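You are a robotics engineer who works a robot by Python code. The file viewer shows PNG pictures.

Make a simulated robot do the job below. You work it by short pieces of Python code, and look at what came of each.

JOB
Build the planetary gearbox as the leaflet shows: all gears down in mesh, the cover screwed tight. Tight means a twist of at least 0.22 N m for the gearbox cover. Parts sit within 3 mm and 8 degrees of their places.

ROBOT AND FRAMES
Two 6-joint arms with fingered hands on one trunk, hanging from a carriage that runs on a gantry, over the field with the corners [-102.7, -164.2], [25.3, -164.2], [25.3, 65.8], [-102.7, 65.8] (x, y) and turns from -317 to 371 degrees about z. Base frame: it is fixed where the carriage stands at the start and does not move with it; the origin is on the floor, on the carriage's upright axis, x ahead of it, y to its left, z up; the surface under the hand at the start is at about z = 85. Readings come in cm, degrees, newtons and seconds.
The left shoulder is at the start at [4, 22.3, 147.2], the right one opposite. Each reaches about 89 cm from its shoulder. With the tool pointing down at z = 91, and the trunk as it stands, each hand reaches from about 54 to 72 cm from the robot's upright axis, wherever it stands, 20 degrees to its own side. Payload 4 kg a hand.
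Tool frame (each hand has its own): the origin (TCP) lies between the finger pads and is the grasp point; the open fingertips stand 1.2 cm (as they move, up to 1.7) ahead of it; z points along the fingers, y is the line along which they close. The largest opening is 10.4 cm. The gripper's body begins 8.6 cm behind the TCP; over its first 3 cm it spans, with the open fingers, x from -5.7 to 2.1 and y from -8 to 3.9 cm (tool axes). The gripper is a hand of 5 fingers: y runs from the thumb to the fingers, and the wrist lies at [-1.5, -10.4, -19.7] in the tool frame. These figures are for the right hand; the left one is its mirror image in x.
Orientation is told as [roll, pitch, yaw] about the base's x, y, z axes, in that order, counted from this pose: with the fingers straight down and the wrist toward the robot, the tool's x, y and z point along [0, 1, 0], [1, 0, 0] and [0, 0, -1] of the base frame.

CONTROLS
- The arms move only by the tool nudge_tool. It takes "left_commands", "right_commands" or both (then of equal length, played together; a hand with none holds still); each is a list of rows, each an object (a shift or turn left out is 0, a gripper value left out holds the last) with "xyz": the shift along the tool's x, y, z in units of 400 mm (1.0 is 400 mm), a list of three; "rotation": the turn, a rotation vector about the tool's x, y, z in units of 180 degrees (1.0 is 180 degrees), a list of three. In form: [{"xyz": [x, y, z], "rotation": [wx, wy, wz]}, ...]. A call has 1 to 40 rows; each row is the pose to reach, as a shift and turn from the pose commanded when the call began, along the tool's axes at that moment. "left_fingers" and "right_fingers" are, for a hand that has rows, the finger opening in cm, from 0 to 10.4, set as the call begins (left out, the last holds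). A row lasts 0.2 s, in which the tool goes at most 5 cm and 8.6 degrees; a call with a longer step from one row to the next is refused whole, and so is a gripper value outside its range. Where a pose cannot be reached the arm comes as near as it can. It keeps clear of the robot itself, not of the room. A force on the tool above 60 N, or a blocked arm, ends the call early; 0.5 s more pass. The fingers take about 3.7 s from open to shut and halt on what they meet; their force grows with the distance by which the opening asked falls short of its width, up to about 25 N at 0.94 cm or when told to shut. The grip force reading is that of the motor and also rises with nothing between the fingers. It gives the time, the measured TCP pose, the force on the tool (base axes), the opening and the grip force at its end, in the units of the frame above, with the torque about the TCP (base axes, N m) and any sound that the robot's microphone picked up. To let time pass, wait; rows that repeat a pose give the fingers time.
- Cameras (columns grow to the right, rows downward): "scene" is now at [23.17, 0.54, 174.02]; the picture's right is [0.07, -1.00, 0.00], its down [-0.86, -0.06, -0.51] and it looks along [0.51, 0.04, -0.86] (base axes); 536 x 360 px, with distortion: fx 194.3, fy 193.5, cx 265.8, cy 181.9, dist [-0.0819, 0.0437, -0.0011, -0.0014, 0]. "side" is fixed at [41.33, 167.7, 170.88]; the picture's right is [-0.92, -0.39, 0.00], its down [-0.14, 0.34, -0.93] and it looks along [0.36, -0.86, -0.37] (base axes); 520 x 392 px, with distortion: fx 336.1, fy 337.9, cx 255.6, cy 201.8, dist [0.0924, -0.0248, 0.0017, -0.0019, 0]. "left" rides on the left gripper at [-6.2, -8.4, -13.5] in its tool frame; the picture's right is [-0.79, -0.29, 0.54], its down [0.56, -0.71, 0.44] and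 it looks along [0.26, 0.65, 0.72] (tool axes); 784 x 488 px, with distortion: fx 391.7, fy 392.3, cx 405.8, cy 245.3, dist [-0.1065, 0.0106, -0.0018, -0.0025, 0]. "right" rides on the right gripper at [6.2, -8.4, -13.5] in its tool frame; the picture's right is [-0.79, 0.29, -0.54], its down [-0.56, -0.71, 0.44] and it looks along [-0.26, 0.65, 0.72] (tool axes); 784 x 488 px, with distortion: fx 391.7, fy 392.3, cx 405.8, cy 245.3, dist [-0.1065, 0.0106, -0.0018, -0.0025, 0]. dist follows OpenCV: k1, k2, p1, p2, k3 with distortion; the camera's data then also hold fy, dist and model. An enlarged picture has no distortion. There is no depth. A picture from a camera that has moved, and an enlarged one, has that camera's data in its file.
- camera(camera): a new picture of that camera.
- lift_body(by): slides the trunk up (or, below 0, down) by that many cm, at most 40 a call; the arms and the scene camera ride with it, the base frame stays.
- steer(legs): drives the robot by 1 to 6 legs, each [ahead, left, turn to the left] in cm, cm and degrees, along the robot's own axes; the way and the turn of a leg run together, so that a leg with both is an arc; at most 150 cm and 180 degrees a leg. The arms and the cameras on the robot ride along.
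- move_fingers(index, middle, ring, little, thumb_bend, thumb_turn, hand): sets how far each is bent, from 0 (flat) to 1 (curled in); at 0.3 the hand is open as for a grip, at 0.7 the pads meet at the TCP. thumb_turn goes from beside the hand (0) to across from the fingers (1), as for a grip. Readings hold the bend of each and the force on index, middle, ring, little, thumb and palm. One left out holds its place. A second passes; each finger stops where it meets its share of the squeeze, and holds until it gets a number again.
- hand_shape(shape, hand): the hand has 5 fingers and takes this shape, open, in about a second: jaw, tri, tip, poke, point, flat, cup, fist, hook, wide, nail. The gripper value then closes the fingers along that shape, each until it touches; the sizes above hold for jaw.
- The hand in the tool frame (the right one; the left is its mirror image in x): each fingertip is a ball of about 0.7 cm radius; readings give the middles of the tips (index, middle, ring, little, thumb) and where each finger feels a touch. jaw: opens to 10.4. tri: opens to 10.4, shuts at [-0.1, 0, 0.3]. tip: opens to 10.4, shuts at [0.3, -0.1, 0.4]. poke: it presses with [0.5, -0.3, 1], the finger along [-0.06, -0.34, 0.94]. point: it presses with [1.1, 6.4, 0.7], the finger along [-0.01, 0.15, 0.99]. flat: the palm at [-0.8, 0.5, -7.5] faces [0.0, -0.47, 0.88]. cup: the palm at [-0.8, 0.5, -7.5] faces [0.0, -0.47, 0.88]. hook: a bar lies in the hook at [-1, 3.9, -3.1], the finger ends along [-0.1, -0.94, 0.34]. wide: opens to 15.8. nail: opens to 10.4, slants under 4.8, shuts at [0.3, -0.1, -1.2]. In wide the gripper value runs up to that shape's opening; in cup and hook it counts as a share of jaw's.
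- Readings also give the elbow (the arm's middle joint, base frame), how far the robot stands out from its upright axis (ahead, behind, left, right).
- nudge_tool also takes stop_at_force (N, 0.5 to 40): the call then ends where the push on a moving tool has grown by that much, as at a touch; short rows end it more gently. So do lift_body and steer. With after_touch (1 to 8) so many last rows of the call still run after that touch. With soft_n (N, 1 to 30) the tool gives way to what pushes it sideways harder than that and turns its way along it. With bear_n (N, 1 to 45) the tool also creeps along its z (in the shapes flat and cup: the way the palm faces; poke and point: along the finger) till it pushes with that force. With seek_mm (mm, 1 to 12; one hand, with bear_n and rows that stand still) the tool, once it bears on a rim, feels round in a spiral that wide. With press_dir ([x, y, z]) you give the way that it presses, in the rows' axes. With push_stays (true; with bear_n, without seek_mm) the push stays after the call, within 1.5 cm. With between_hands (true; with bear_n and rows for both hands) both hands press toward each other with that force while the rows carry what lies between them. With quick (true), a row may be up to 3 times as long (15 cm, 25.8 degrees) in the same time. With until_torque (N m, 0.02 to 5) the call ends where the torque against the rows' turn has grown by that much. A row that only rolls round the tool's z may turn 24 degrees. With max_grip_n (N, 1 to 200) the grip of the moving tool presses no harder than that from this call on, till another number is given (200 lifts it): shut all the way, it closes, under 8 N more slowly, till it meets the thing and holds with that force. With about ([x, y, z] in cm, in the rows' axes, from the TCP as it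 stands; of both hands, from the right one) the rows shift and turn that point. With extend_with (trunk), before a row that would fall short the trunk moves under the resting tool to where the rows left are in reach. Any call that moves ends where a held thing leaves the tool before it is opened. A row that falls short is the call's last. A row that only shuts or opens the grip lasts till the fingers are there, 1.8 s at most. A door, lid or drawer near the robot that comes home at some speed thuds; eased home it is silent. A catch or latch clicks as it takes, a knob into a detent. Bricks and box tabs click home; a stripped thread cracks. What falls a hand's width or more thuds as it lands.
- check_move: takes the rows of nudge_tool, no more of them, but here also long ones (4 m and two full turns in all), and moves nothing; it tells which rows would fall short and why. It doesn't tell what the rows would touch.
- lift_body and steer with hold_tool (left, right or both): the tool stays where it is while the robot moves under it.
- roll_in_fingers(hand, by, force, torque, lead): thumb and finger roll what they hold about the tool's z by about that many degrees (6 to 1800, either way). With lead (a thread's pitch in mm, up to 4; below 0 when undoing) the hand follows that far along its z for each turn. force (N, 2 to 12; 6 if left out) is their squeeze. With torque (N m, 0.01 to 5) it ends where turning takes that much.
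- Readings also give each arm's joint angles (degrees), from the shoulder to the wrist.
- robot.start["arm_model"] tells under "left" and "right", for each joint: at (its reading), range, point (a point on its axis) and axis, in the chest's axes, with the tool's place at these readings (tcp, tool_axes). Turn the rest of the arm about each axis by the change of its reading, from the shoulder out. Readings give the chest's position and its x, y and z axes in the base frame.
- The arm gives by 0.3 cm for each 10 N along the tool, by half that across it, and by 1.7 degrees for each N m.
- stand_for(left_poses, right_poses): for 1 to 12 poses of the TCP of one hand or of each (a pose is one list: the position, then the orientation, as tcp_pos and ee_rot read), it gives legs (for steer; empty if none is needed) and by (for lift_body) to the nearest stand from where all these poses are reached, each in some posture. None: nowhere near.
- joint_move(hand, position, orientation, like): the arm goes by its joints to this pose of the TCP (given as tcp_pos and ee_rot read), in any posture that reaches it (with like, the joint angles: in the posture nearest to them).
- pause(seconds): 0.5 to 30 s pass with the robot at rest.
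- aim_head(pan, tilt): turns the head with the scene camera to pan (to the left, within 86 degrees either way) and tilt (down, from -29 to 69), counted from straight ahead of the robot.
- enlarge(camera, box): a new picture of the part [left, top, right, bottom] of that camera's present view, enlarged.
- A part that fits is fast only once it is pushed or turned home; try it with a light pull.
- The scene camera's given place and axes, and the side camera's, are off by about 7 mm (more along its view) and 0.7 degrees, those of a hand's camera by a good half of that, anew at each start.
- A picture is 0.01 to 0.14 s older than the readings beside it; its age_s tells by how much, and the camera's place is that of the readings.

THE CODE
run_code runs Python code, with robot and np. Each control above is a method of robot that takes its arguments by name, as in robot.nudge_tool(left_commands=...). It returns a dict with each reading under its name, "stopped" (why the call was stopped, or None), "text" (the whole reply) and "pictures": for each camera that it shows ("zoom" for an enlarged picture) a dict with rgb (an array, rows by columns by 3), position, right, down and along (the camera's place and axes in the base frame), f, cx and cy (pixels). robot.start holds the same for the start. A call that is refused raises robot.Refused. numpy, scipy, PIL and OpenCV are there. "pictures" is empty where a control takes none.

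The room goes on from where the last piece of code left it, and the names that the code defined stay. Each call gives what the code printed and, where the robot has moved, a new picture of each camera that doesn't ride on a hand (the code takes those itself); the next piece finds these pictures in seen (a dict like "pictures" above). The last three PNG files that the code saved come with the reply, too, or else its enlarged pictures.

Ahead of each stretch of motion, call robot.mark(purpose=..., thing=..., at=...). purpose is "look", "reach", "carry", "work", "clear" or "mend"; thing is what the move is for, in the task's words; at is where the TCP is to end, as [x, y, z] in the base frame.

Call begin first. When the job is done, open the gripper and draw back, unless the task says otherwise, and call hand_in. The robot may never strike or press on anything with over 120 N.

Request:
begin()

```text
The code runs in /workdir/runs/start0.
time_s: 0.0
left_tcp_pos: [51.71, 59.54, 128.3]
left_ee_rot: [0.1, 0.0, -0.1]
left_wrist_force: [1.5, -0.4, -0.8]
left_torque: [0.02, 0.05, 0.04]
left_finger_gap: 10.36
left_grasp_force: 0.1
left_shape: jaw
left_bend: [0.3, 0.3, 0.3, 0.3, 0.3, 0.98]
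left_finger forces: [0.0, 0.1, 0.0, 0.0, 0.0, 0.0]
left_fingertips: [[-1.13, 5.83, 0.35], [0.96, 5.93, 0.39], [3.15, 5.91, 0.01], [5.56, 5.51, -1.75], [0.04, -5.96, 0.18]]
left_joint angles: [24.2, 66.0, 0.0, 93.4, 65.4, -78.6, 3.1]
left_elbow: [12.24, 53.72, 135.68]
right_tcp_pos: [46.23, -26.73, 116.75]
right_ee_rot: [0.0, 0.0, 0.0]
right_wrist_force: [0.1, -1.1, -0.2]
right_torque: [0.02, -0.01, -0.02]
right_finger_gap: 10.35
right_grasp_force: 0.1
right_shape: jaw
right_bend: [0.3, 0.3, 0.3, 0.3, 0.3, 0.98]
right_finger forces: [0.0, 0.0, 0.1, 0.0, 0.1, 0.0]
right_fingertips: [[1.15, 5.8, 0.32], [-1.04, 5.92, 0.4], [-3.11, 5.93, 0.05], [-5.57, 5.45, -1.8], [0.04, -5.93, 0.24]]
right_joint angles: [12.4, 36.0, 0.0, 122.8, -147.7, 92.8, -161.4]
right_elbow: [12.88, -42.59, 121.01]
trunk travel left (down, up): [-64.5, 15.5]
robot x, y, heading: [0.06, 0.02, 0.0]
stands out: [59.3, 9.4, 65.8, 50.1]
chest position: [-0.09, -0.0, 146.99]
chest axes: [[1.0, 0.0, 0.0], [0.0, 1.0, 0.0], [0.0, 0.0, 1.0]]
head pan, tilt: [4.2, 59.1]
at 0 s; pictures: scene, side
```

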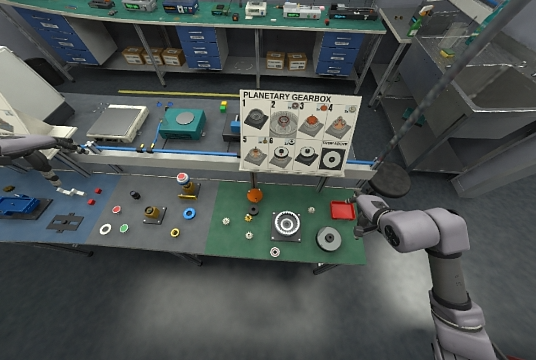

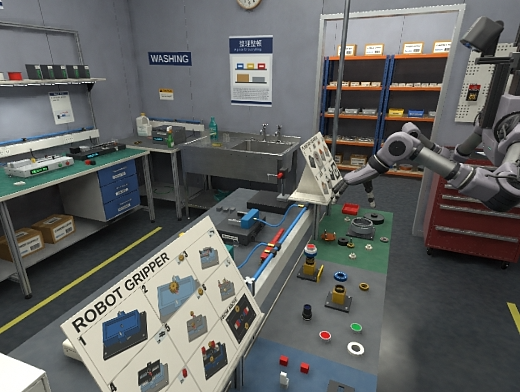

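```python
from PIL import Image
import cv2
def save(p,name):
    Image.fromarray(np.asarray(p['rgb']).astype(np.uint8)).save(name)
r=robot.enlarge(camera='scene',box=[235,85,365,180]); save(r['pictures']['zoom'],'leaf.png'); print(r['text']); print(r['pictures']['zoom']['rgb'].shape)
r=robot.enlarge(camera='scene',box=[210,175,370,275]); save(r['pictures']['zoom'],'parts.png')
print({k:v for k,v in r['pictures']['zoom'].items() if k!='rgb'})
print(robot.start.keys())
print(robot.start['arm_model'])
```

```text
3.63 times; it has an f, cx and cy of its own
(357, 536, 3)
{'position': array([ 23.17,   0.54, 174.02]), 'right': array([ 0.0741, -0.9973,  0.    ]), 'down': array([-0.8555, -0.0635, -0.5139]), 'along': array([ 0.5125,  0.0381, -0.8579]), 'f': 630.6, 'cx': 184.9, 'cy': 32.7, 'age_s': 0.033}
dict_keys(['stopped', 'text', 'time_s', 'left_tcp_pos', 'left_ee_rot', 'left_wrist_force', 'left_torque', 'left_finger_gap', 'left_grasp_force', 'left_shape', 'left_bend', 'left_finger forces', 'left_fingertips', 'left_joint angles', 'left_elbow', 'right_tcp_pos', 'right_ee_rot', 'right_wrist_force', 'right_torque', 'right_finger_gap', 'right_grasp_force', 'right_shape', 'right_bend', 'right_finger forces', 'right_fingertips', 'right_joint angles', 'right_elbow', 'trunk travel left (down, up)', 'robot x, y, heading', 'stands out', 'chest position', 'chest axes', 'head pan, tilt', 'pictures', 'arm_model'])
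{'left': {'at': [24.21, 66.04, 0.0, 93.36, 65.4, -78.6, 3.11], 'range': [[-66.0, 170.0], [-23.0, 147.0], [0.0, 0.0], [2.0, 144.0], [-164.0, 164.0], [-115.0, 115.0], [-172.0, 172.0]], 'point': [[4.0, 15.24, 0.0], [4.0, 22.3, 0.0], [5.72, 31.73, -3.82], [12.49, 53.75, -11.5], [22.06, 55.98, -8.29], [41.25, 61.1, 0.97], [44.56, 61.1, -3.43]], 'axis': [[0.0, -1.0, 0.0], [0.912, 0.0, 0.4101], [0.0, 0.0, 0.0], [0.3747, -0.4062, -0.8334], [-0.9007, 0.0535, -0.4311], [-0.0437, -0.9985, -0.0325], [-0.6018, 0.0003, 0.7987]], 'slides': [False, False, False, False, False, False, False], 'tcp': [51.69, 59.6, -18.76], 'tool_axes': [[0.0004, 1.0, -0.0001], [1.0, -0.0004, -0.0001], [-0.0001, -0.0001, -1.0]]}, 'right': {'at': [12.41, 35.98, 0.0, 122.84, -147.67, 92.84, -161.39], 'range': [[-66.0, 170.0], [-23.0, 147.0], [0.0, 0.0], [2.0, 144.0], [-164.0, 164.0], [-115.0, 115.0], [-172.0, 172.0]], 'point': [[4.0, -15.23, 0.0], [4.0, -22.3, 0.0], [5.79, -28.36, -8.16], [12.94, -42.52, -26.55], [22.16, -40.86, -22.18], [35.82, -28.24, -10.59], [39.13, -28.24, -14.98]], 'axis': [[0.0, -1.0, 0.0], [-0.9766, 0.0, -0.2149], [0.0, 0.0, 0.0], [-0.1262, -0.8092, 0.5738], [0.7262, 0.3186, 0.6092], [-0.2547, 0.9478, -0.192], [0.6018, -0.0001, -0.7986]], 'slides': [False, False, False, False, False, False, False], 'tcp': [46.27, -26.74, -30.31], 'tool_axes': [[0.0001, 1.0, 0.0], [1.0, -0.0001, 0.0], [0.0, 0.0, -1.0]]}}
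at 0 s; pictures: leaf.png, parts.png
```

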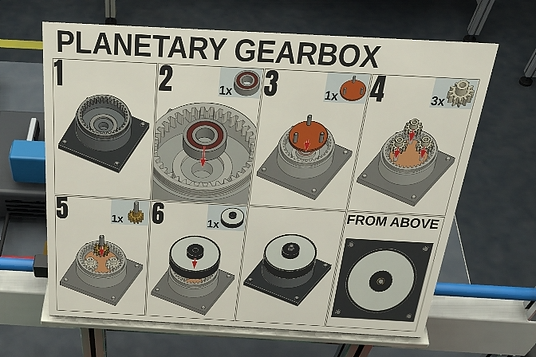

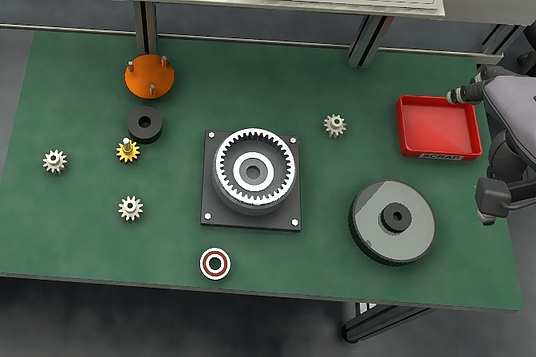

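```python
def zoom(cam,box,name=None,scale=1):
    r=robot.enlarge(camera=cam,box=box); p=r['pictures']['zoom']
    if name:
        im=Image.fromarray(np.asarray(p['rgb']).astype(np.uint8))
        if scale!=1: im=im.resize((int(im.width*scale),int(im.height*scale)),Image.BICUBIC)
        im.save(name)
    return p
zoom('scene',[238,97,302,140],'a.png',2)
zoom('scene',[296,97,360,140],'b.png',2)
zoom('scene',[238,133,302,175],'c.png',2)
```

```text
at 0 s; pictures: a.png, b.png, c.png
```

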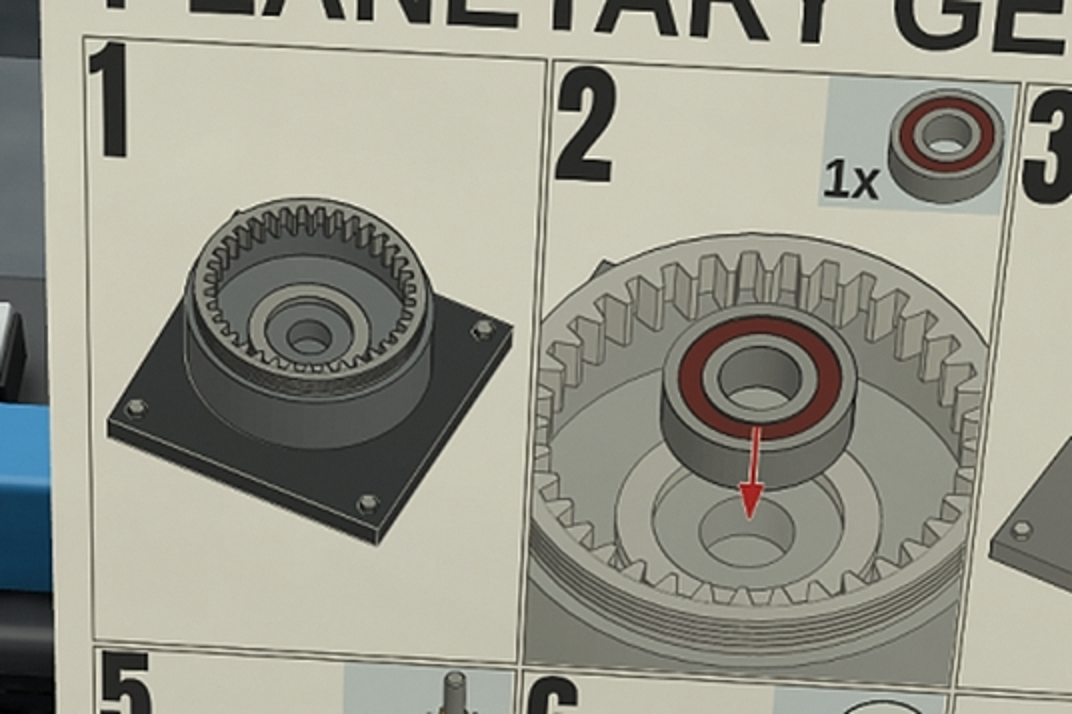

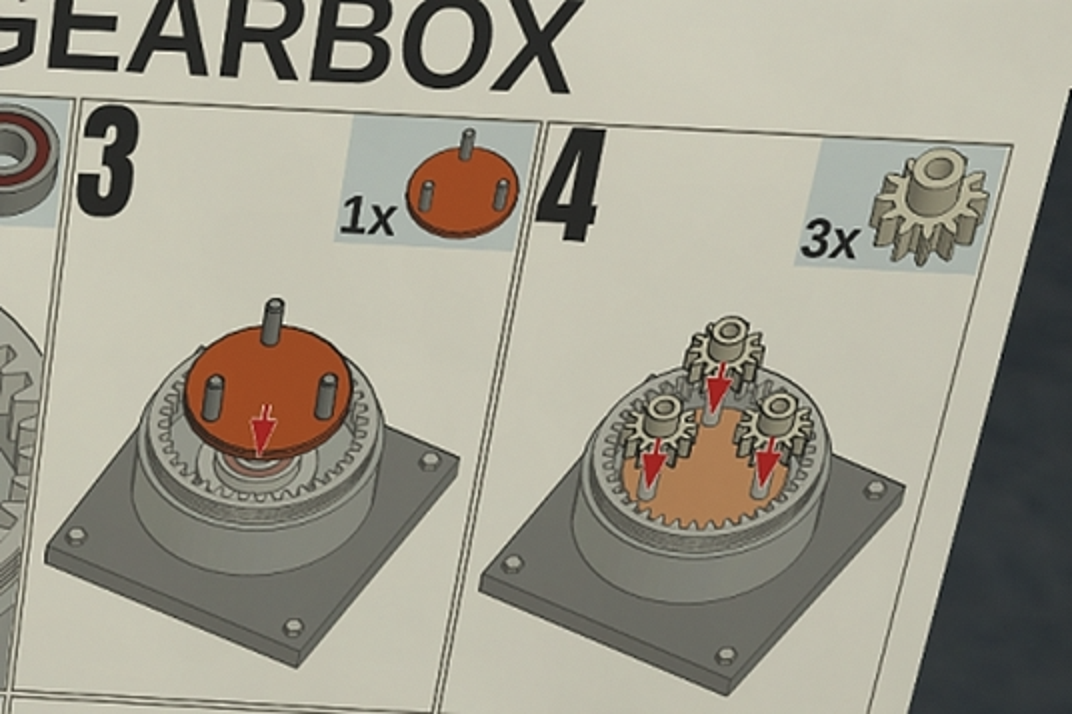

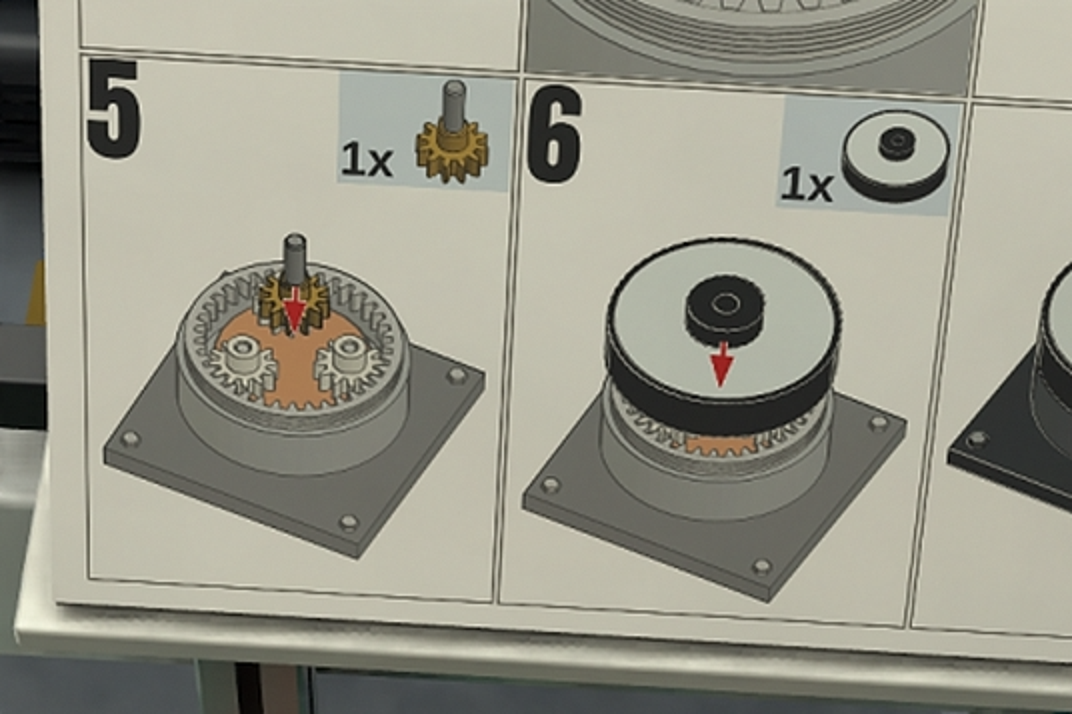

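```python
zoom('scene',[290,133,354,178],'a.png',2)
z1=zoom('scene',[215,183,290,233],'b.png',2)
z2=zoom('scene',[262,202,352,262],'c.png',2)
```

```text
at 0 s; pictures: a.png, b.png, c.png
```

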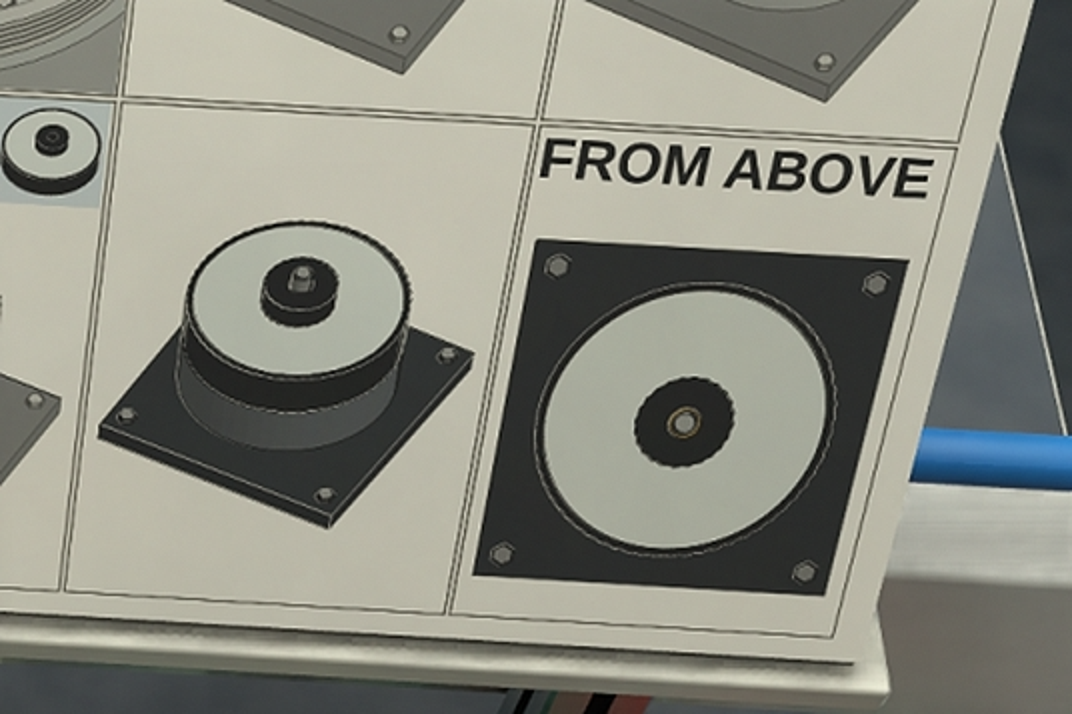

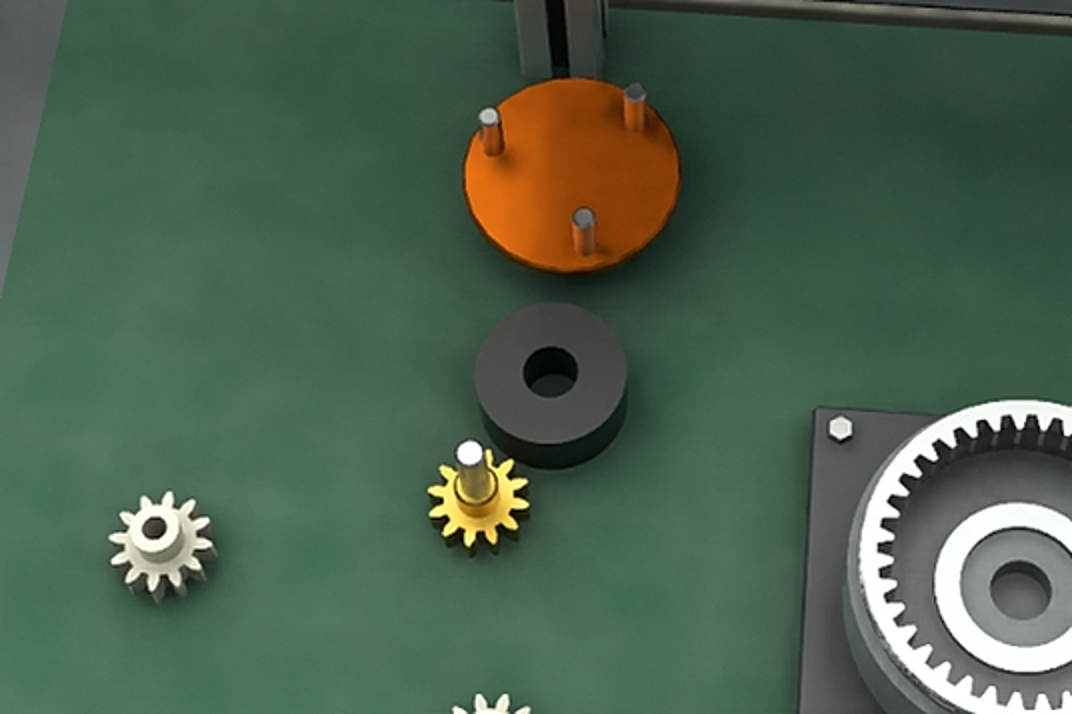

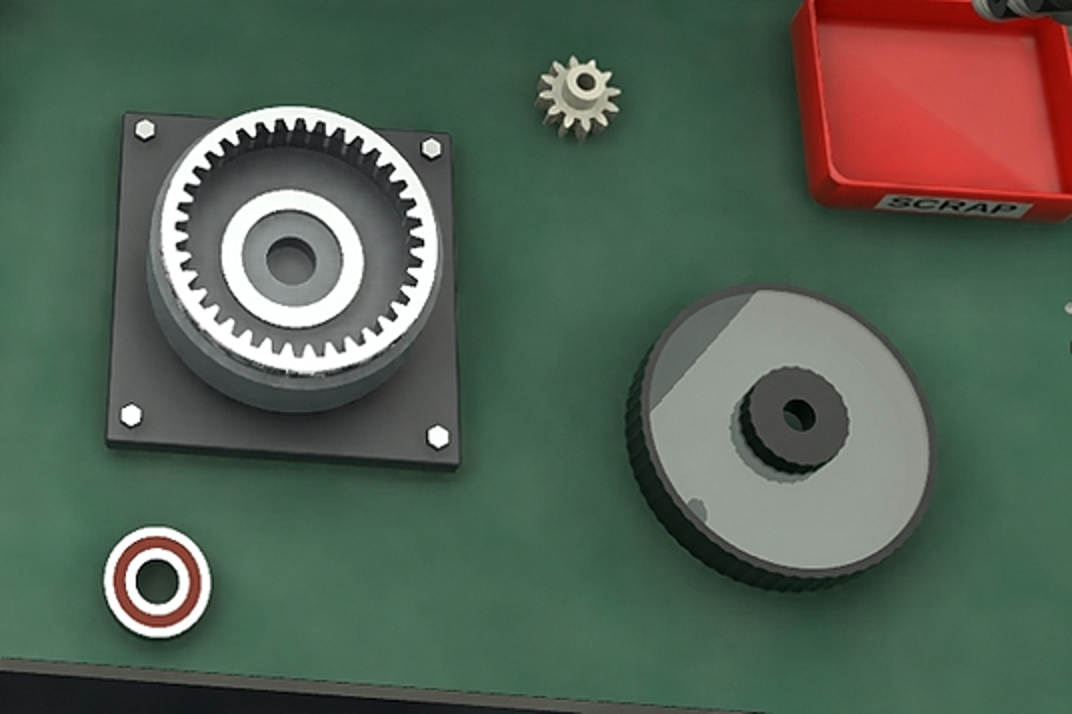

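```python
s1=zoom('side',[312,195,402,262],'a.png',2)
s2=zoom('side',[316,222,366,260],'b.png',2)
r=robot.camera(camera='right'); save(r['pictures']['right'],'c.png'); print({k:v for k,v in r['pictures']['right'].items() if k!='rgb'})
```

```text
{'position': array([ 37.84, -20.49, 130.23]), 'right': array([ 0.2878, -0.7886,  0.5434]), 'down': array([-0.7068, -0.5578, -0.4352]), 'along': array([ 0.6463, -0.2588, -0.7179]), 'f': 391.7, 'cx': 405.8, 'cy': 245.3, 'fy': 392.3, 'dist': array([-0.1065,  0.0106, -0.0018, -0.0025,  0.    ]), 'model': 'radial', 'age_s': 0.038}
at 0 s; pictures: a.png, b.png, c.png
```

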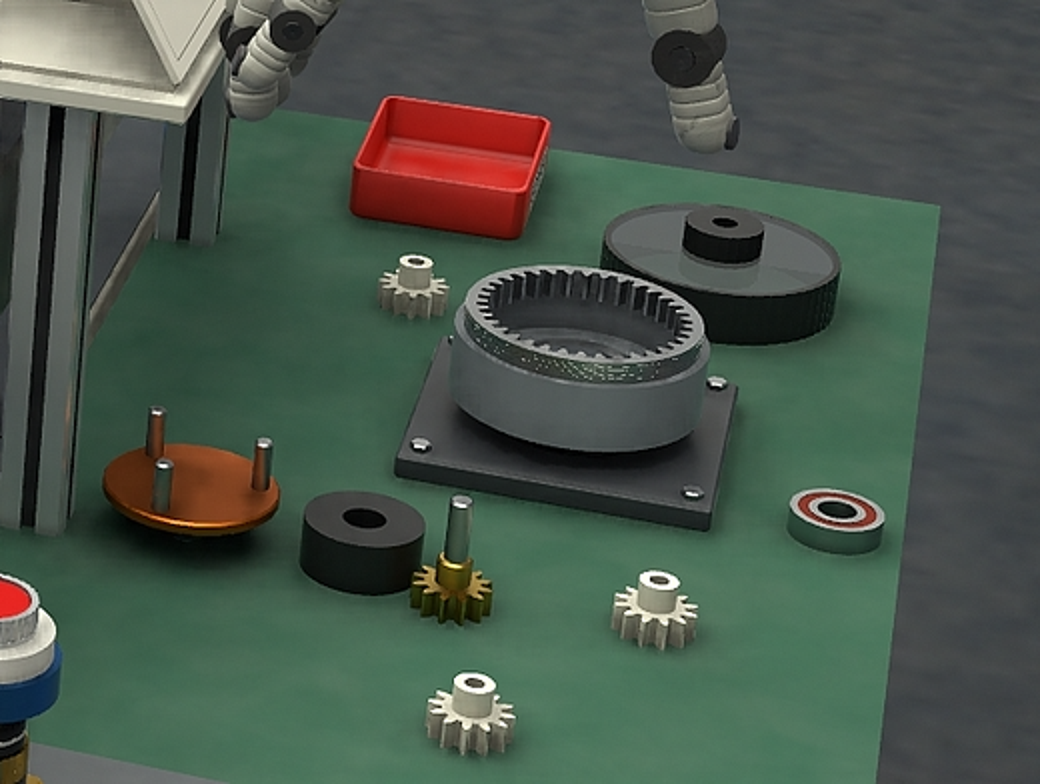

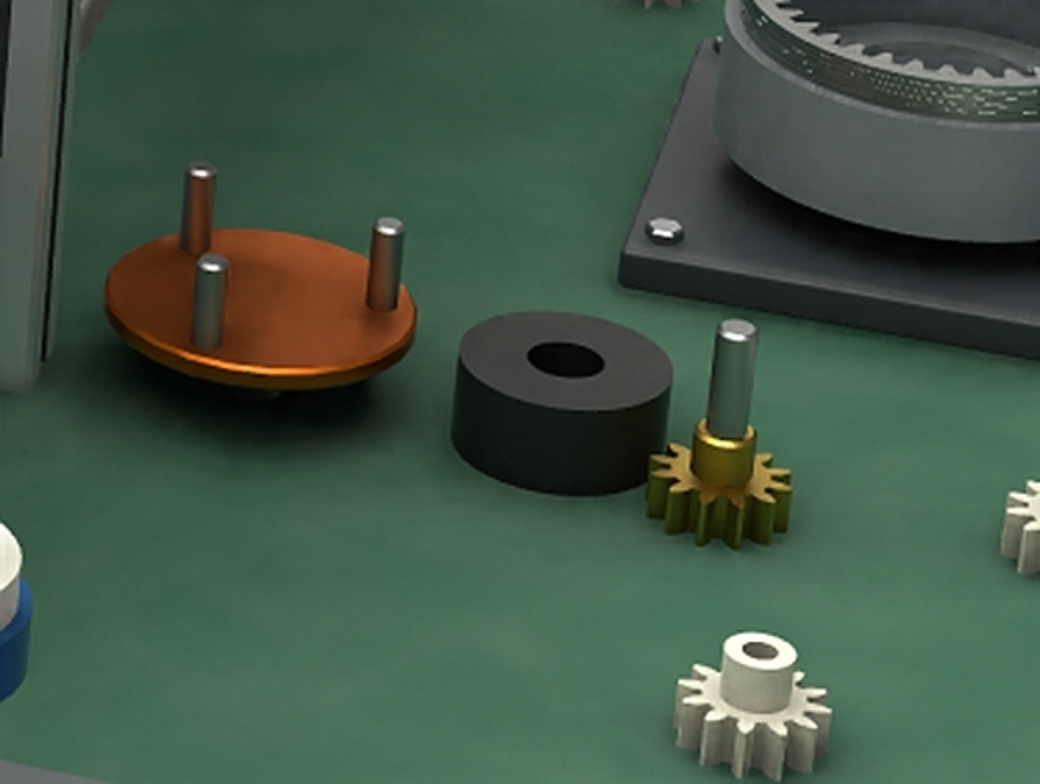

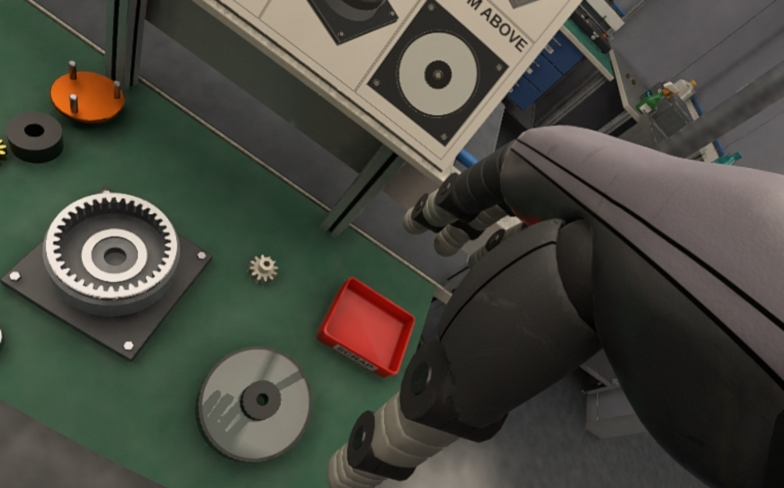

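```python
from scipy.spatial.transform import Rotation as Rot
from scipy.optimize import least_squares
np.set_printoptions(precision=2,suppress=True,linewidth=150)
def camR(p):
    M=np.array([p['right'],p['down'],p['along']],float).T
    u,s,vt=np.linalg.svd(M); return u@vt
def ray(p,uv):
    if 'dist' in p:
        K=np.array([[p['f'],0,p['cx']],[0,p.get('fy',p['f']),p['cy']],[0,0,1.]])
        n=cv2.undistortPointsIter(np.array([[uv]],float),K,np.array(p['dist'],float),None,None,(3,50,1e-9))[0,0]
    else: n=[(uv[0]-p['cx'])/p['f'],(uv[1]-p['cy'])/p['f']]
    d=camR(p)@np.array([n[0],n[1],1.]); return np.array(p['position'],float),d/np.linalg.norm(d)
def proj(p,X):
    X=np.atleast_2d(X).astype(float); c=(X-np.array(p['position']))@camR(p)
    if 'dist' in p:
        K=np.array([[p['f'],0,p['cx']],[0,p.get('fy',p['f']),p['cy']],[0,0,1.]])
        return cv2.projectPoints(c,np.zeros(3),np.zeros(3),K,np.array(p['dist'],float))[0][:,0]
    return np.c_[c[:,0]/c[:,2]*p['f']+p['cx'],c[:,1]/c[:,2]*p['f']+p['cy']]
def onz(p,uv,z):
    o,d=ray(p,uv); return o+d*(z-o[2])/d[2]
def tri(obs):
    A=np.zeros((3,3));b=np.zeros(3);rs=[ray(p,uv) for p,uv in obs]
    for o,d in rs:
        M=np.eye(3)-np.outer(d,d);A+=M;b+=M@o
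    X=np.linalg.solve(A,b); return X,[round(float(np.linalg.norm(np.cross(X-o,d))),2) for o,d in rs]
h=lambda u,v,s=2:((u+.5)/s-.5,(v+.5)/s-.5)
pts={'pinA(left)':(z1,(490,117),(163,463)),'pinB(far right)':(z1,(635,93),(157,410)),'pinC(near)':(z1,(584,217),(264,441)),'sun top':(z1,(470,453),(461,499)),'stand':(z1,(551,372),(365,517)),'P1':(z1,(154,527),(474,683)),
'P3':(z2,(586,81),(416,260)),'cover':(z2,(798,414),(724,222)),'bearing':(z2,(157,581),(837,509)),'bolt FL':(z2,(145,129),(421,443)),'bolt NL':(z2,(131,414),(693,490)),'bolt NR':(z2,(437,436),(717,381)),'ring':(z2,(300,238),(585,315))}
for k,(p,a,b) in pts.items(): print(k,*tri([(p,h(*a)),(s1,h(*b))]))
for p in (z1,z2,s1,s2): print(p['f'],p['cx'],p['cy'],p['rgb'].shape)
r=robot.camera(camera='left'); save(r['pictures']['left'],'c.png')
q=zoom('side',[280,120,400,262],'a.png',2)
q2=zoom('right',[0,180,220,360],'b.png',1.5)
```

```text
pinA(left) [67.67 11.79 91.74] [1.04, 1.04]
pinB(far right) [68.97  6.92 91.8 ] [1.07, 1.07]
pinC(near) [64.01  8.18 91.9 ] [1.01, 1.01]
sun top [55.2  10.91 92.26] [0.94, 0.94]
stand [59.3   8.91 89.54] [0.96, 0.96]
P1 [52.95 21.16 89.37] [0.87, 0.87]
P3 [ 61.38 -18.71  89.98] [1.05, 1.05]
cover [ 47.65 -25.38  91.9 ] [0.89, 0.89]
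bearing [40.53 -2.19 88.66] [0.77, 0.77]
bolt FL [58.33 -0.82 88.82] [0.96, 0.96]
bolt NL [46.54 -0.89 88.94] [0.82, 0.82]
bolt NR [ 46.54 -12.5   89.13] [0.84, 0.84]
ring [52.36 -6.78 93.85] [0.92, 0.92]
1366.5 362.4 -7.8 (357, 536, 3)
1109.1 25.6 -115.4 (357, 536, 3)
1978.6 -330.4 40.3 (392, 520, 3)
3491.6 -621.5 -206.3 (392, 520, 3)
at 0 s; pictures: c.png, a.png, b.png
```

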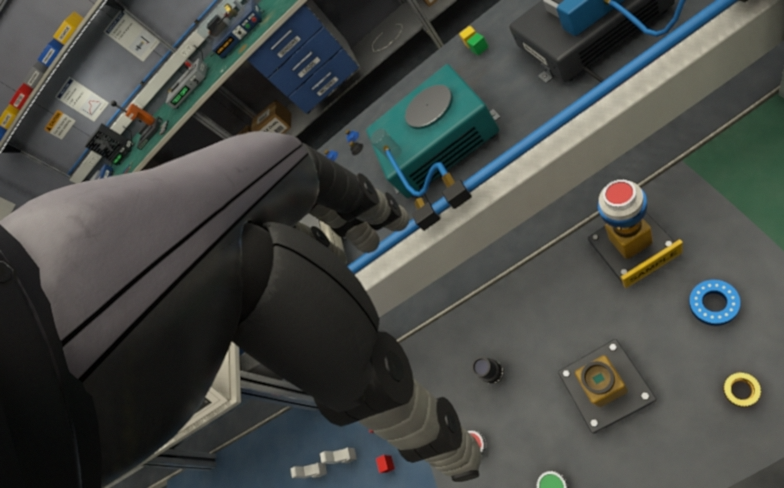

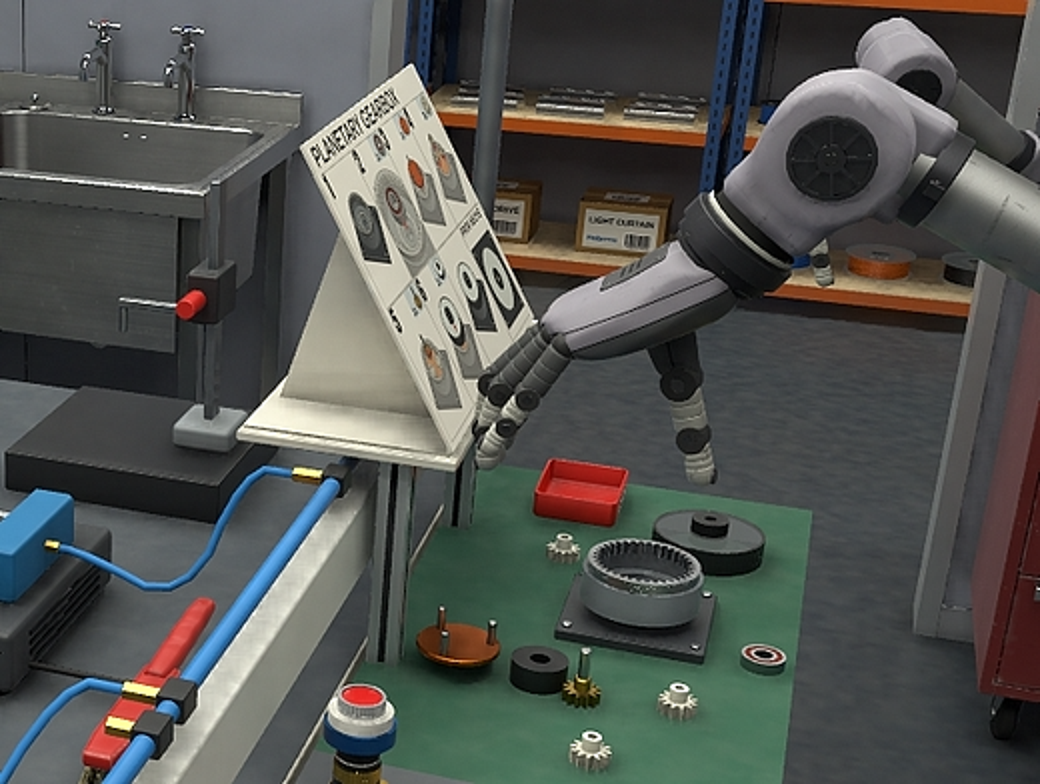

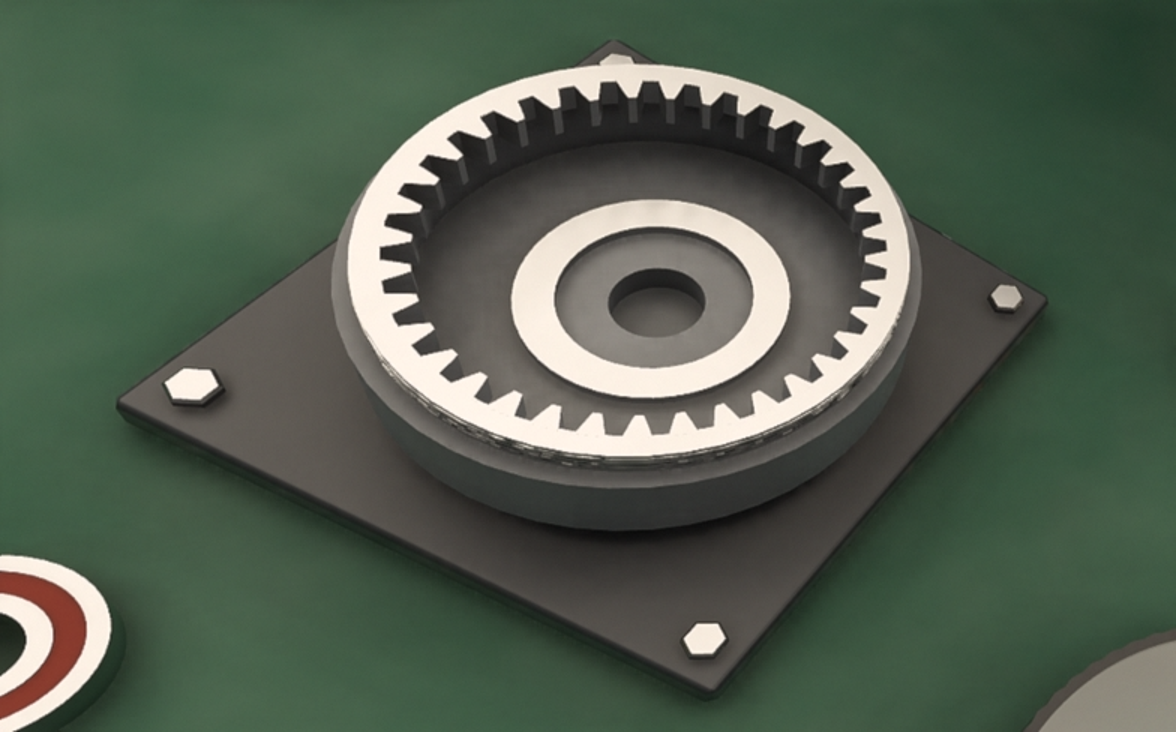

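```python
r1=zoom('right',[0,50,180,170],'a.png',1.5)
r2=zoom('right',[170,240,370,470],'b.png',1.5)
z3=zoom('scene',[340,180,430,245],'c.png',2)
print(r1['rgb'].shape,r2['rgb'].shape,r1['f'],r2['f'])
```

```text
(488, 784, 3) (488, 784, 3) 1273.1 767.4
at 0 s; pictures: a.png, b.png, c.png
```

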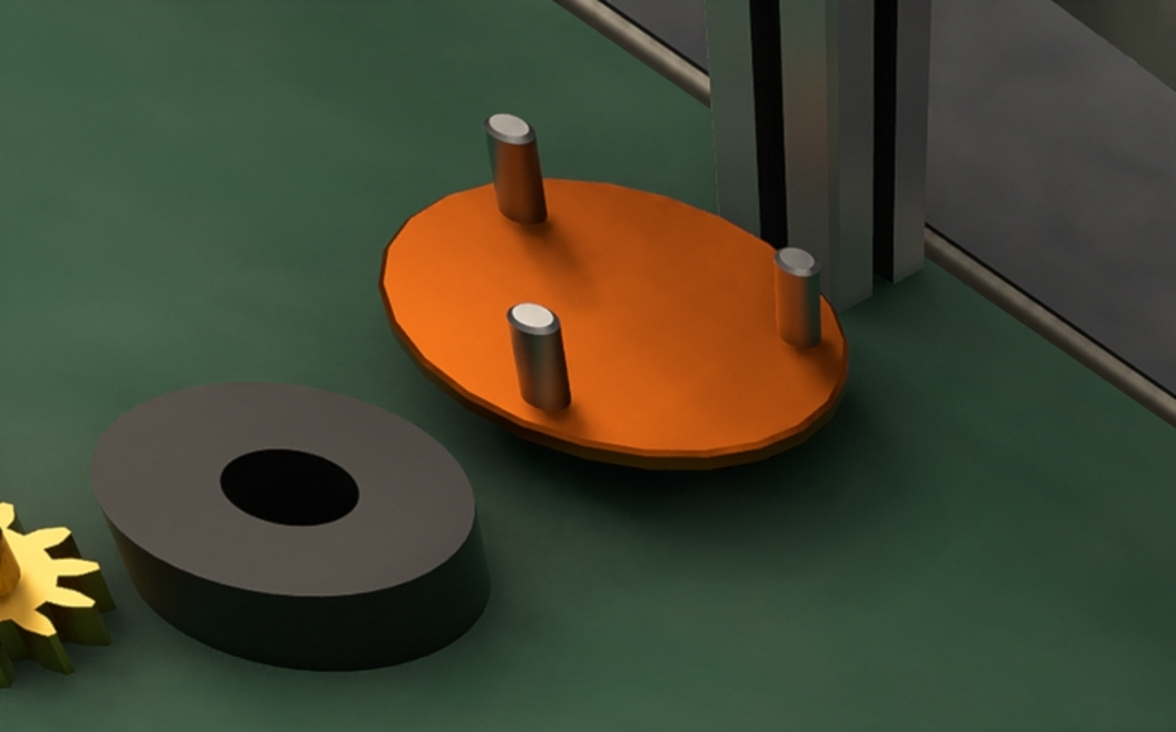

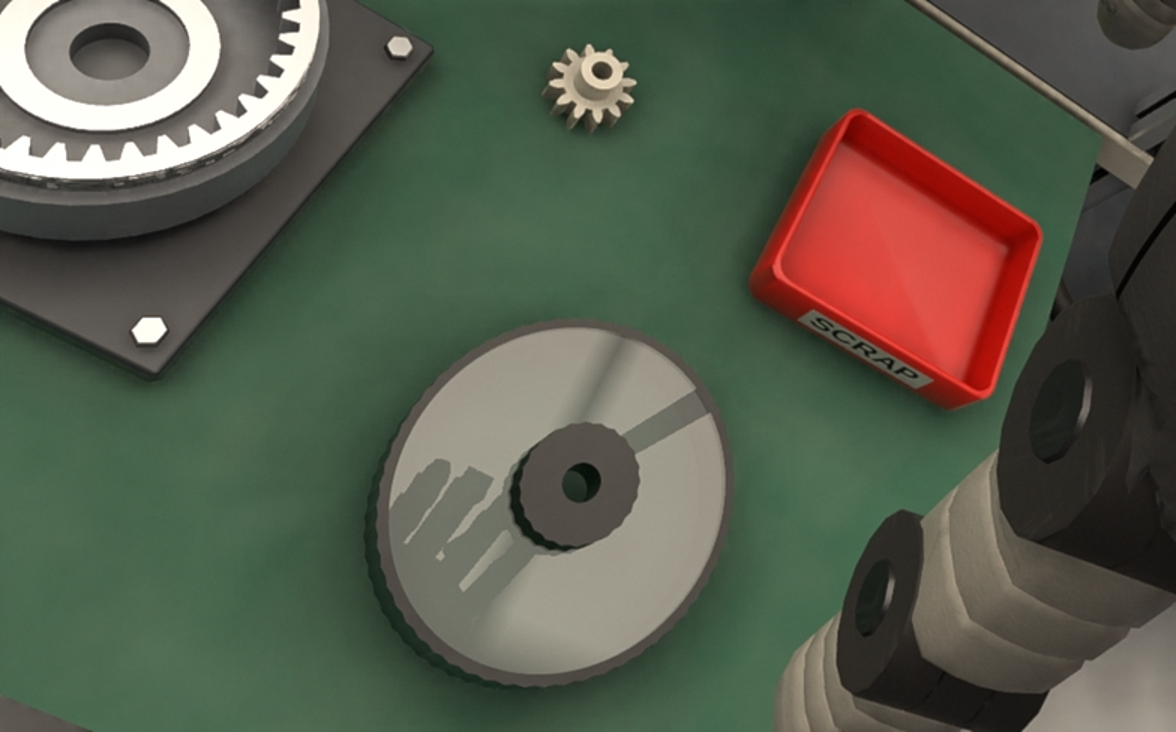

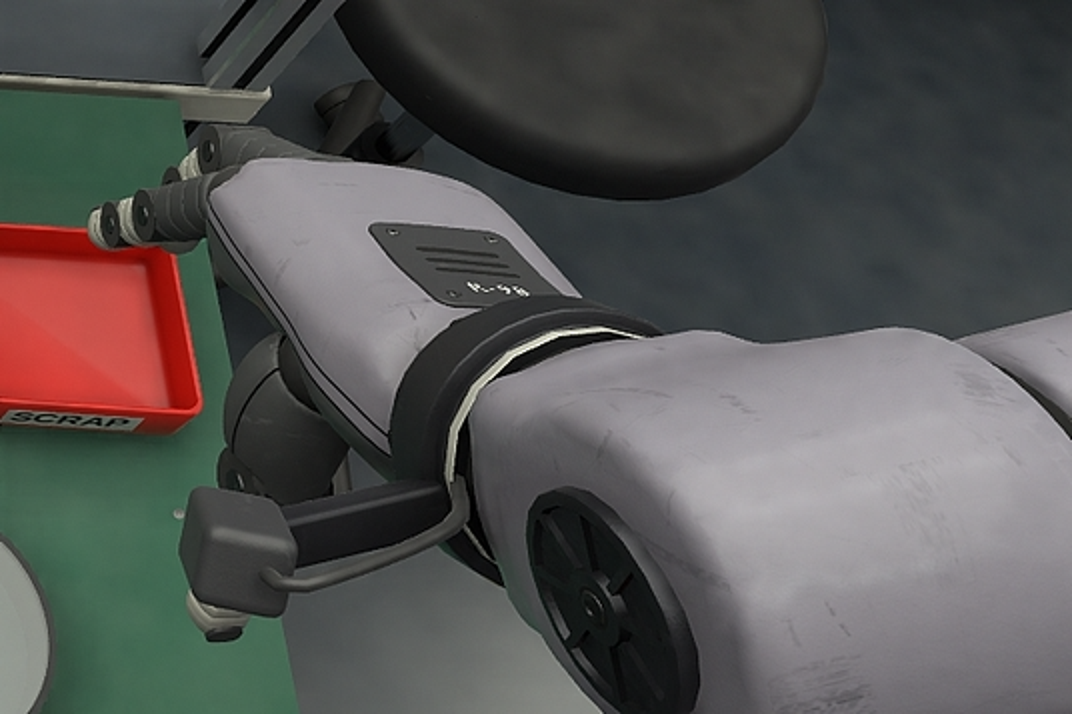

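```python
OBS=[]
for k,(p,a,b) in pts.items():
    if k=='ring': continue
    k=k.split('(')[0]
    OBS.append(('scene',p,k,h(*a),0.5)); OBS.append(('side',s1,k,h(*b),0.8))
OBS.append(('scene',z2,'bolt FR',h(431,147),0.5))
for p,k,uv in [(r1,'pinA',(509,126)),(r1,'pinB',(796,260)),(r1,'pinC',(532,316)),(r1,'stand',(290,487)),(r2,'P3',(602,71)),(r2,'cover',(582,483)),(q2,'bolt NL',(191,384)),(q2,'bolt NR',(704,638)),(q2,'bolt FR',(1006,297))]:
    OBS.append(('right',p,k,h(*uv,1.5),0.8))
CAL={c:np.zeros(6) for c in ('scene','side','right','left')}
PRI={'scene':(0.7,0.7),'side':(0.7,0.7),'right':(0.4,0.4),'left':(0.4,0.4)}
def fix(cam,p,cal=None):
    c=(cal or CAL)[cam]; R=camR(p); q=dict(p)
    q['position']=np.array(p['position'])+R@c[:3]; R2=R@Rot.from_rotvec(np.radians(c[3:])).as_matrix()
    q['right'],q['down'],q['along']=R2.T; return q
def BA(OBS,extra=None):
    names=sorted({o[2] for o in OBS}); cams=sorted({o[0] for o in OBS})
    X0=[tri([(fix(o[0],o[1]),o[3]) for o in OBS if o[2]==n])[0] for n in names]
    def un(x): return {c:x[6*i:6*i+6] for i,c in enumerate(cams)},{n:x[6*len(cams)+3*i:][:3] for i,n in enumerate(names)}
    def f(x):
        cal,P=un(x); res=[]
        for c,p,n,uv,s in OBS: res+=list((proj(fix(c,p,cal),P[n])[0]-uv)/s)
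        for c in cams: res+=list(cal[c][:3]/PRI[c][0]*1.5)+list(cal[c][3:]/PRI[c][1]*1.5)
        if extra: res+=list(extra(P))
        return np.array(res)
    s=least_squares(f,np.r_[np.concatenate([CAL[c] for c in cams]),np.concatenate(X0)])
    cal,P=un(s.x); sd=np.sqrt(np.diag(np.linalg.inv(s.jac.T@s.jac))); csd,Psd=un(sd)
    print('rms',np.sqrt(np.mean(s.fun**2)))
    for c in cams: print(c,cal[c],csd[c])
    for n in names: print(n,P[n],Psd[n])
    return cal,P
def ex(P):
    b=[P['bolt '+k] for k in ('FL','FR','NR','NL')]
    return [(b[i][2]-b[0][2])/0.01 for i in (1,2,3)]+[(P['pinA'][2]-P[k][2])/0.02 for k in ('pinB','pinC')]+[(P['P1'][2]-P['P3'][2])/0.01]
cal,P=BA(OBS,ex); CAL.update(cal)
AM=robot.start['arm_model']
def fk(side,q):
    m=AM[side]; R=np.eye(3); t=np.zeros(3); pts=[]
    for i in range(7):
        a=np.array(m['axis'][i]); p=np.array(m['point'][i]); pts.append(R@p+t)
        if not a.any(): continue
        Ri=Rot.from_rotvec(a/np.linalg.norm(a)*np.radians(q[i]-m['at'][i])).as_matrix()
        t=R@(p-Ri@p)+t; R=R@Ri
    return R@np.array(m['tcp'])+t,R@np.array(m['tool_axes']).T,np.array(pts)
R0=np.array([[0,1,0],[1,0,0],[0,0,-1.]]).T
def rotm(rpy): return Rot.from_euler('xyz',rpy,degrees=True).as_matrix()@R0
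def rpy(R): return Rot.from_matrix(R@R0.T).as_euler('xyz',degrees=True)
def ik(side,pos,R,chest=(-0.09,0,146.99),head=0,q0=None):
    m=AM[side]; idx=[0,1,3,4,5,6]; rg=np.array(m['range'])[idx]
    Rc=Rot.from_euler('z',head,degrees=True).as_matrix()
    pc=Rc.T@(np.array(pos)-chest); Rt=Rc.T@R
    def full(x): q=np.zeros(7); q[idx]=x; return q
    def f(x):
        p,Rr,_=fk(side,full(x)); return np.r_[p-pc,Rot.from_matrix(Rr@Rt.T).as_rotvec()*30]
    s=least_squares(f,np.clip(np.array(m['at'] if q0 is None else q0)[idx],rg[:,0]+.1,rg[:,1]-.1),bounds=(rg[:,0],rg[:,1]))
    return full(s.x),np.linalg.norm(s.fun)
for name,pos in [('bearing',(41,-2,87)),('housing',(53,-6,90)),('carrier',(65,9,90)),('P1',(53,22,88)),('P3',(62,-19,88)),('cover',(48,-25,90))]:
    for yaw in (-30,0,30,60,90):
        print(name,yaw,*ik('right',pos,rotm([0,0,yaw])))
```

```text
rms 0.34865865428790893
right [-0.05 -0.09  0.06  0.23  0.02  0.06] [0.24 0.25 0.24 0.2  0.21 0.17]
scene [ 0.18 -0.1  -0.51  0.04  0.6   0.18] [0.37 0.37 0.26 0.25 0.25 0.16]
side [ 0.11  0.36  0.12 -0.55  0.18  0.1 ] [0.42 0.37 0.45 0.13 0.13 0.25]
P1 [52.97 20.7  87.29] [0.29 0.28 0.32]
P3 [ 61.51 -20.43  87.29] [0.31 0.32 0.32]
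bearing [40.27 -3.18 86.09] [0.28 0.28 0.34]
bolt FL [58.4  -1.9  86.43] [0.3  0.29 0.33]
bolt FR [ 58.42 -13.95  86.43] [0.31 0.3  0.33]
bolt NL [46.4  -1.86 86.43] [0.28 0.28 0.33]
bolt NR [ 46.4  -13.91  86.43] [0.29 0.29 0.33]
cover [ 47.51 -27.4   88.91] [0.3  0.32 0.37]
pinA [67.85 10.99 89.68] [0.3  0.29 0.32]
pinB [69.18  5.97 89.67] [0.3  0.29 0.32]
pinC [64.18  7.33 89.68] [0.29 0.28 0.32]
stand [59.41  8.09 87.28] [0.29 0.28 0.32]
sun top [55.23 10.21 90.09] [0.28 0.27 0.32]
bearing -30 [ -12.92   -4.5     0.     82.39 -164.     28.18 -172.  ] 16.227169157872847
bearing 0 [  -9.77   -0.15    0.     92.6  -164.     49.26 -172.  ] 13.86496642858565
bearing 30 [  -9.17    2.22    0.    101.95 -164.     62.41 -172.  ] 23.232577607493457
bearing 60 [ -44.53   63.5     0.    136.58 -152.44   25.28 -172.  ] 33.56126470943171
bearing 90 [ -66.    147.      0.    109.62 -116.12  -33.94 -172.  ] 31.157628334428622
housing -30 [   9.05    1.92    0.     70.72 -164.     43.29 -165.34] 15.319141215891385
housing 0 [   7.56    1.73    0.     79.78 -164.     52.19 -172.  ] 11.889921606640682
housing 30 [   7.16    1.99    0.     88.32 -164.     62.98 -172.  ] 21.97962816556142
housing 60 [   9.13    0.7     0.     92.76 -164.     73.03 -172.  ] 35.704642693208875
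housing 90 [ -66.    147.      0.    101.22 -114.72  -37.92 -172.  ] 30.82332103083951
carrier -30 [  47.39  -10.63    0.      2.   -164.      8.59 -169.03] 17.442251442768963
carrier 0 [  50.56  -12.41    0.      2.   -164.     15.39 -172.  ] 14.073762916595902
carrier 30 [  54.42  -14.63    0.      2.   -164.     24.11 -172.  ] 22.760528819939275
carrier 60 [  58.63  -17.51    0.      2.   -164.     33.58 -172.  ] 35.32069153995533
carrier 90 [  62.99  -21.11    0.      2.   -164.     43.69 -172.  ] 48.624181778347086
P1 -30 [  34.51  -20.95    0.      2.   -160.87   -9.07 -172.  ] 20.854410111843897
P1 0 [  42.33  -21.21    0.      2.   -164.      8.77 -172.  ] 17.169444401131887
P1 30 [  48.74  -23.      0.      2.   -164.     22.91 -172.  ] 23.245531459404233
P1 60 [  54.12  -23.      0.      2.   -164.     35.47 -172.  ] 34.37268232203542
P1 90 [  58.12  -23.      0.      2.   -164.     45.78 -172.  ] 47.335202322377526
P3 -30 [  46.99    6.35    0.      2.   -164.     14.08 -172.  ] 9.37985214550172
P3 0 [  18.86    9.06    0.     62.83 -164.     44.38 -172.  ] 9.548323733185672
P3 30 [  12.8     9.87    0.     77.75 -164.     52.22 -172.  ] 22.36118569545267
P3 60 [   6.94   11.68    0.     90.7  -164.     56.98 -172.  ] 36.79725606623838
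P3 90 [ -66.    147.      0.     92.56 -118.21  -35.4  -172.  ] 29.713895456212935
cover -30 [   0.13   20.4     0.     87.95 -164.     55.46 -152.76] 7.772938320796472
cover 0 [  -3.02   18.09    0.     92.5  -164.     51.67 -172.  ] 3.772357788094756
cover 30 [ -15.19   30.03    0.    109.88 -157.38   49.51 -172.  ] 17.27521063304174
cover 60 [ -66.    147.      0.     99.87 -100.87  -23.44 -166.96] 17.35939110832041
cover 90 [ -66.    147.      0.     98.18 -127.97  -30.64 -166.88] 19.32697258045611
at 0 s; pictures: none, as the robot has not moved
```

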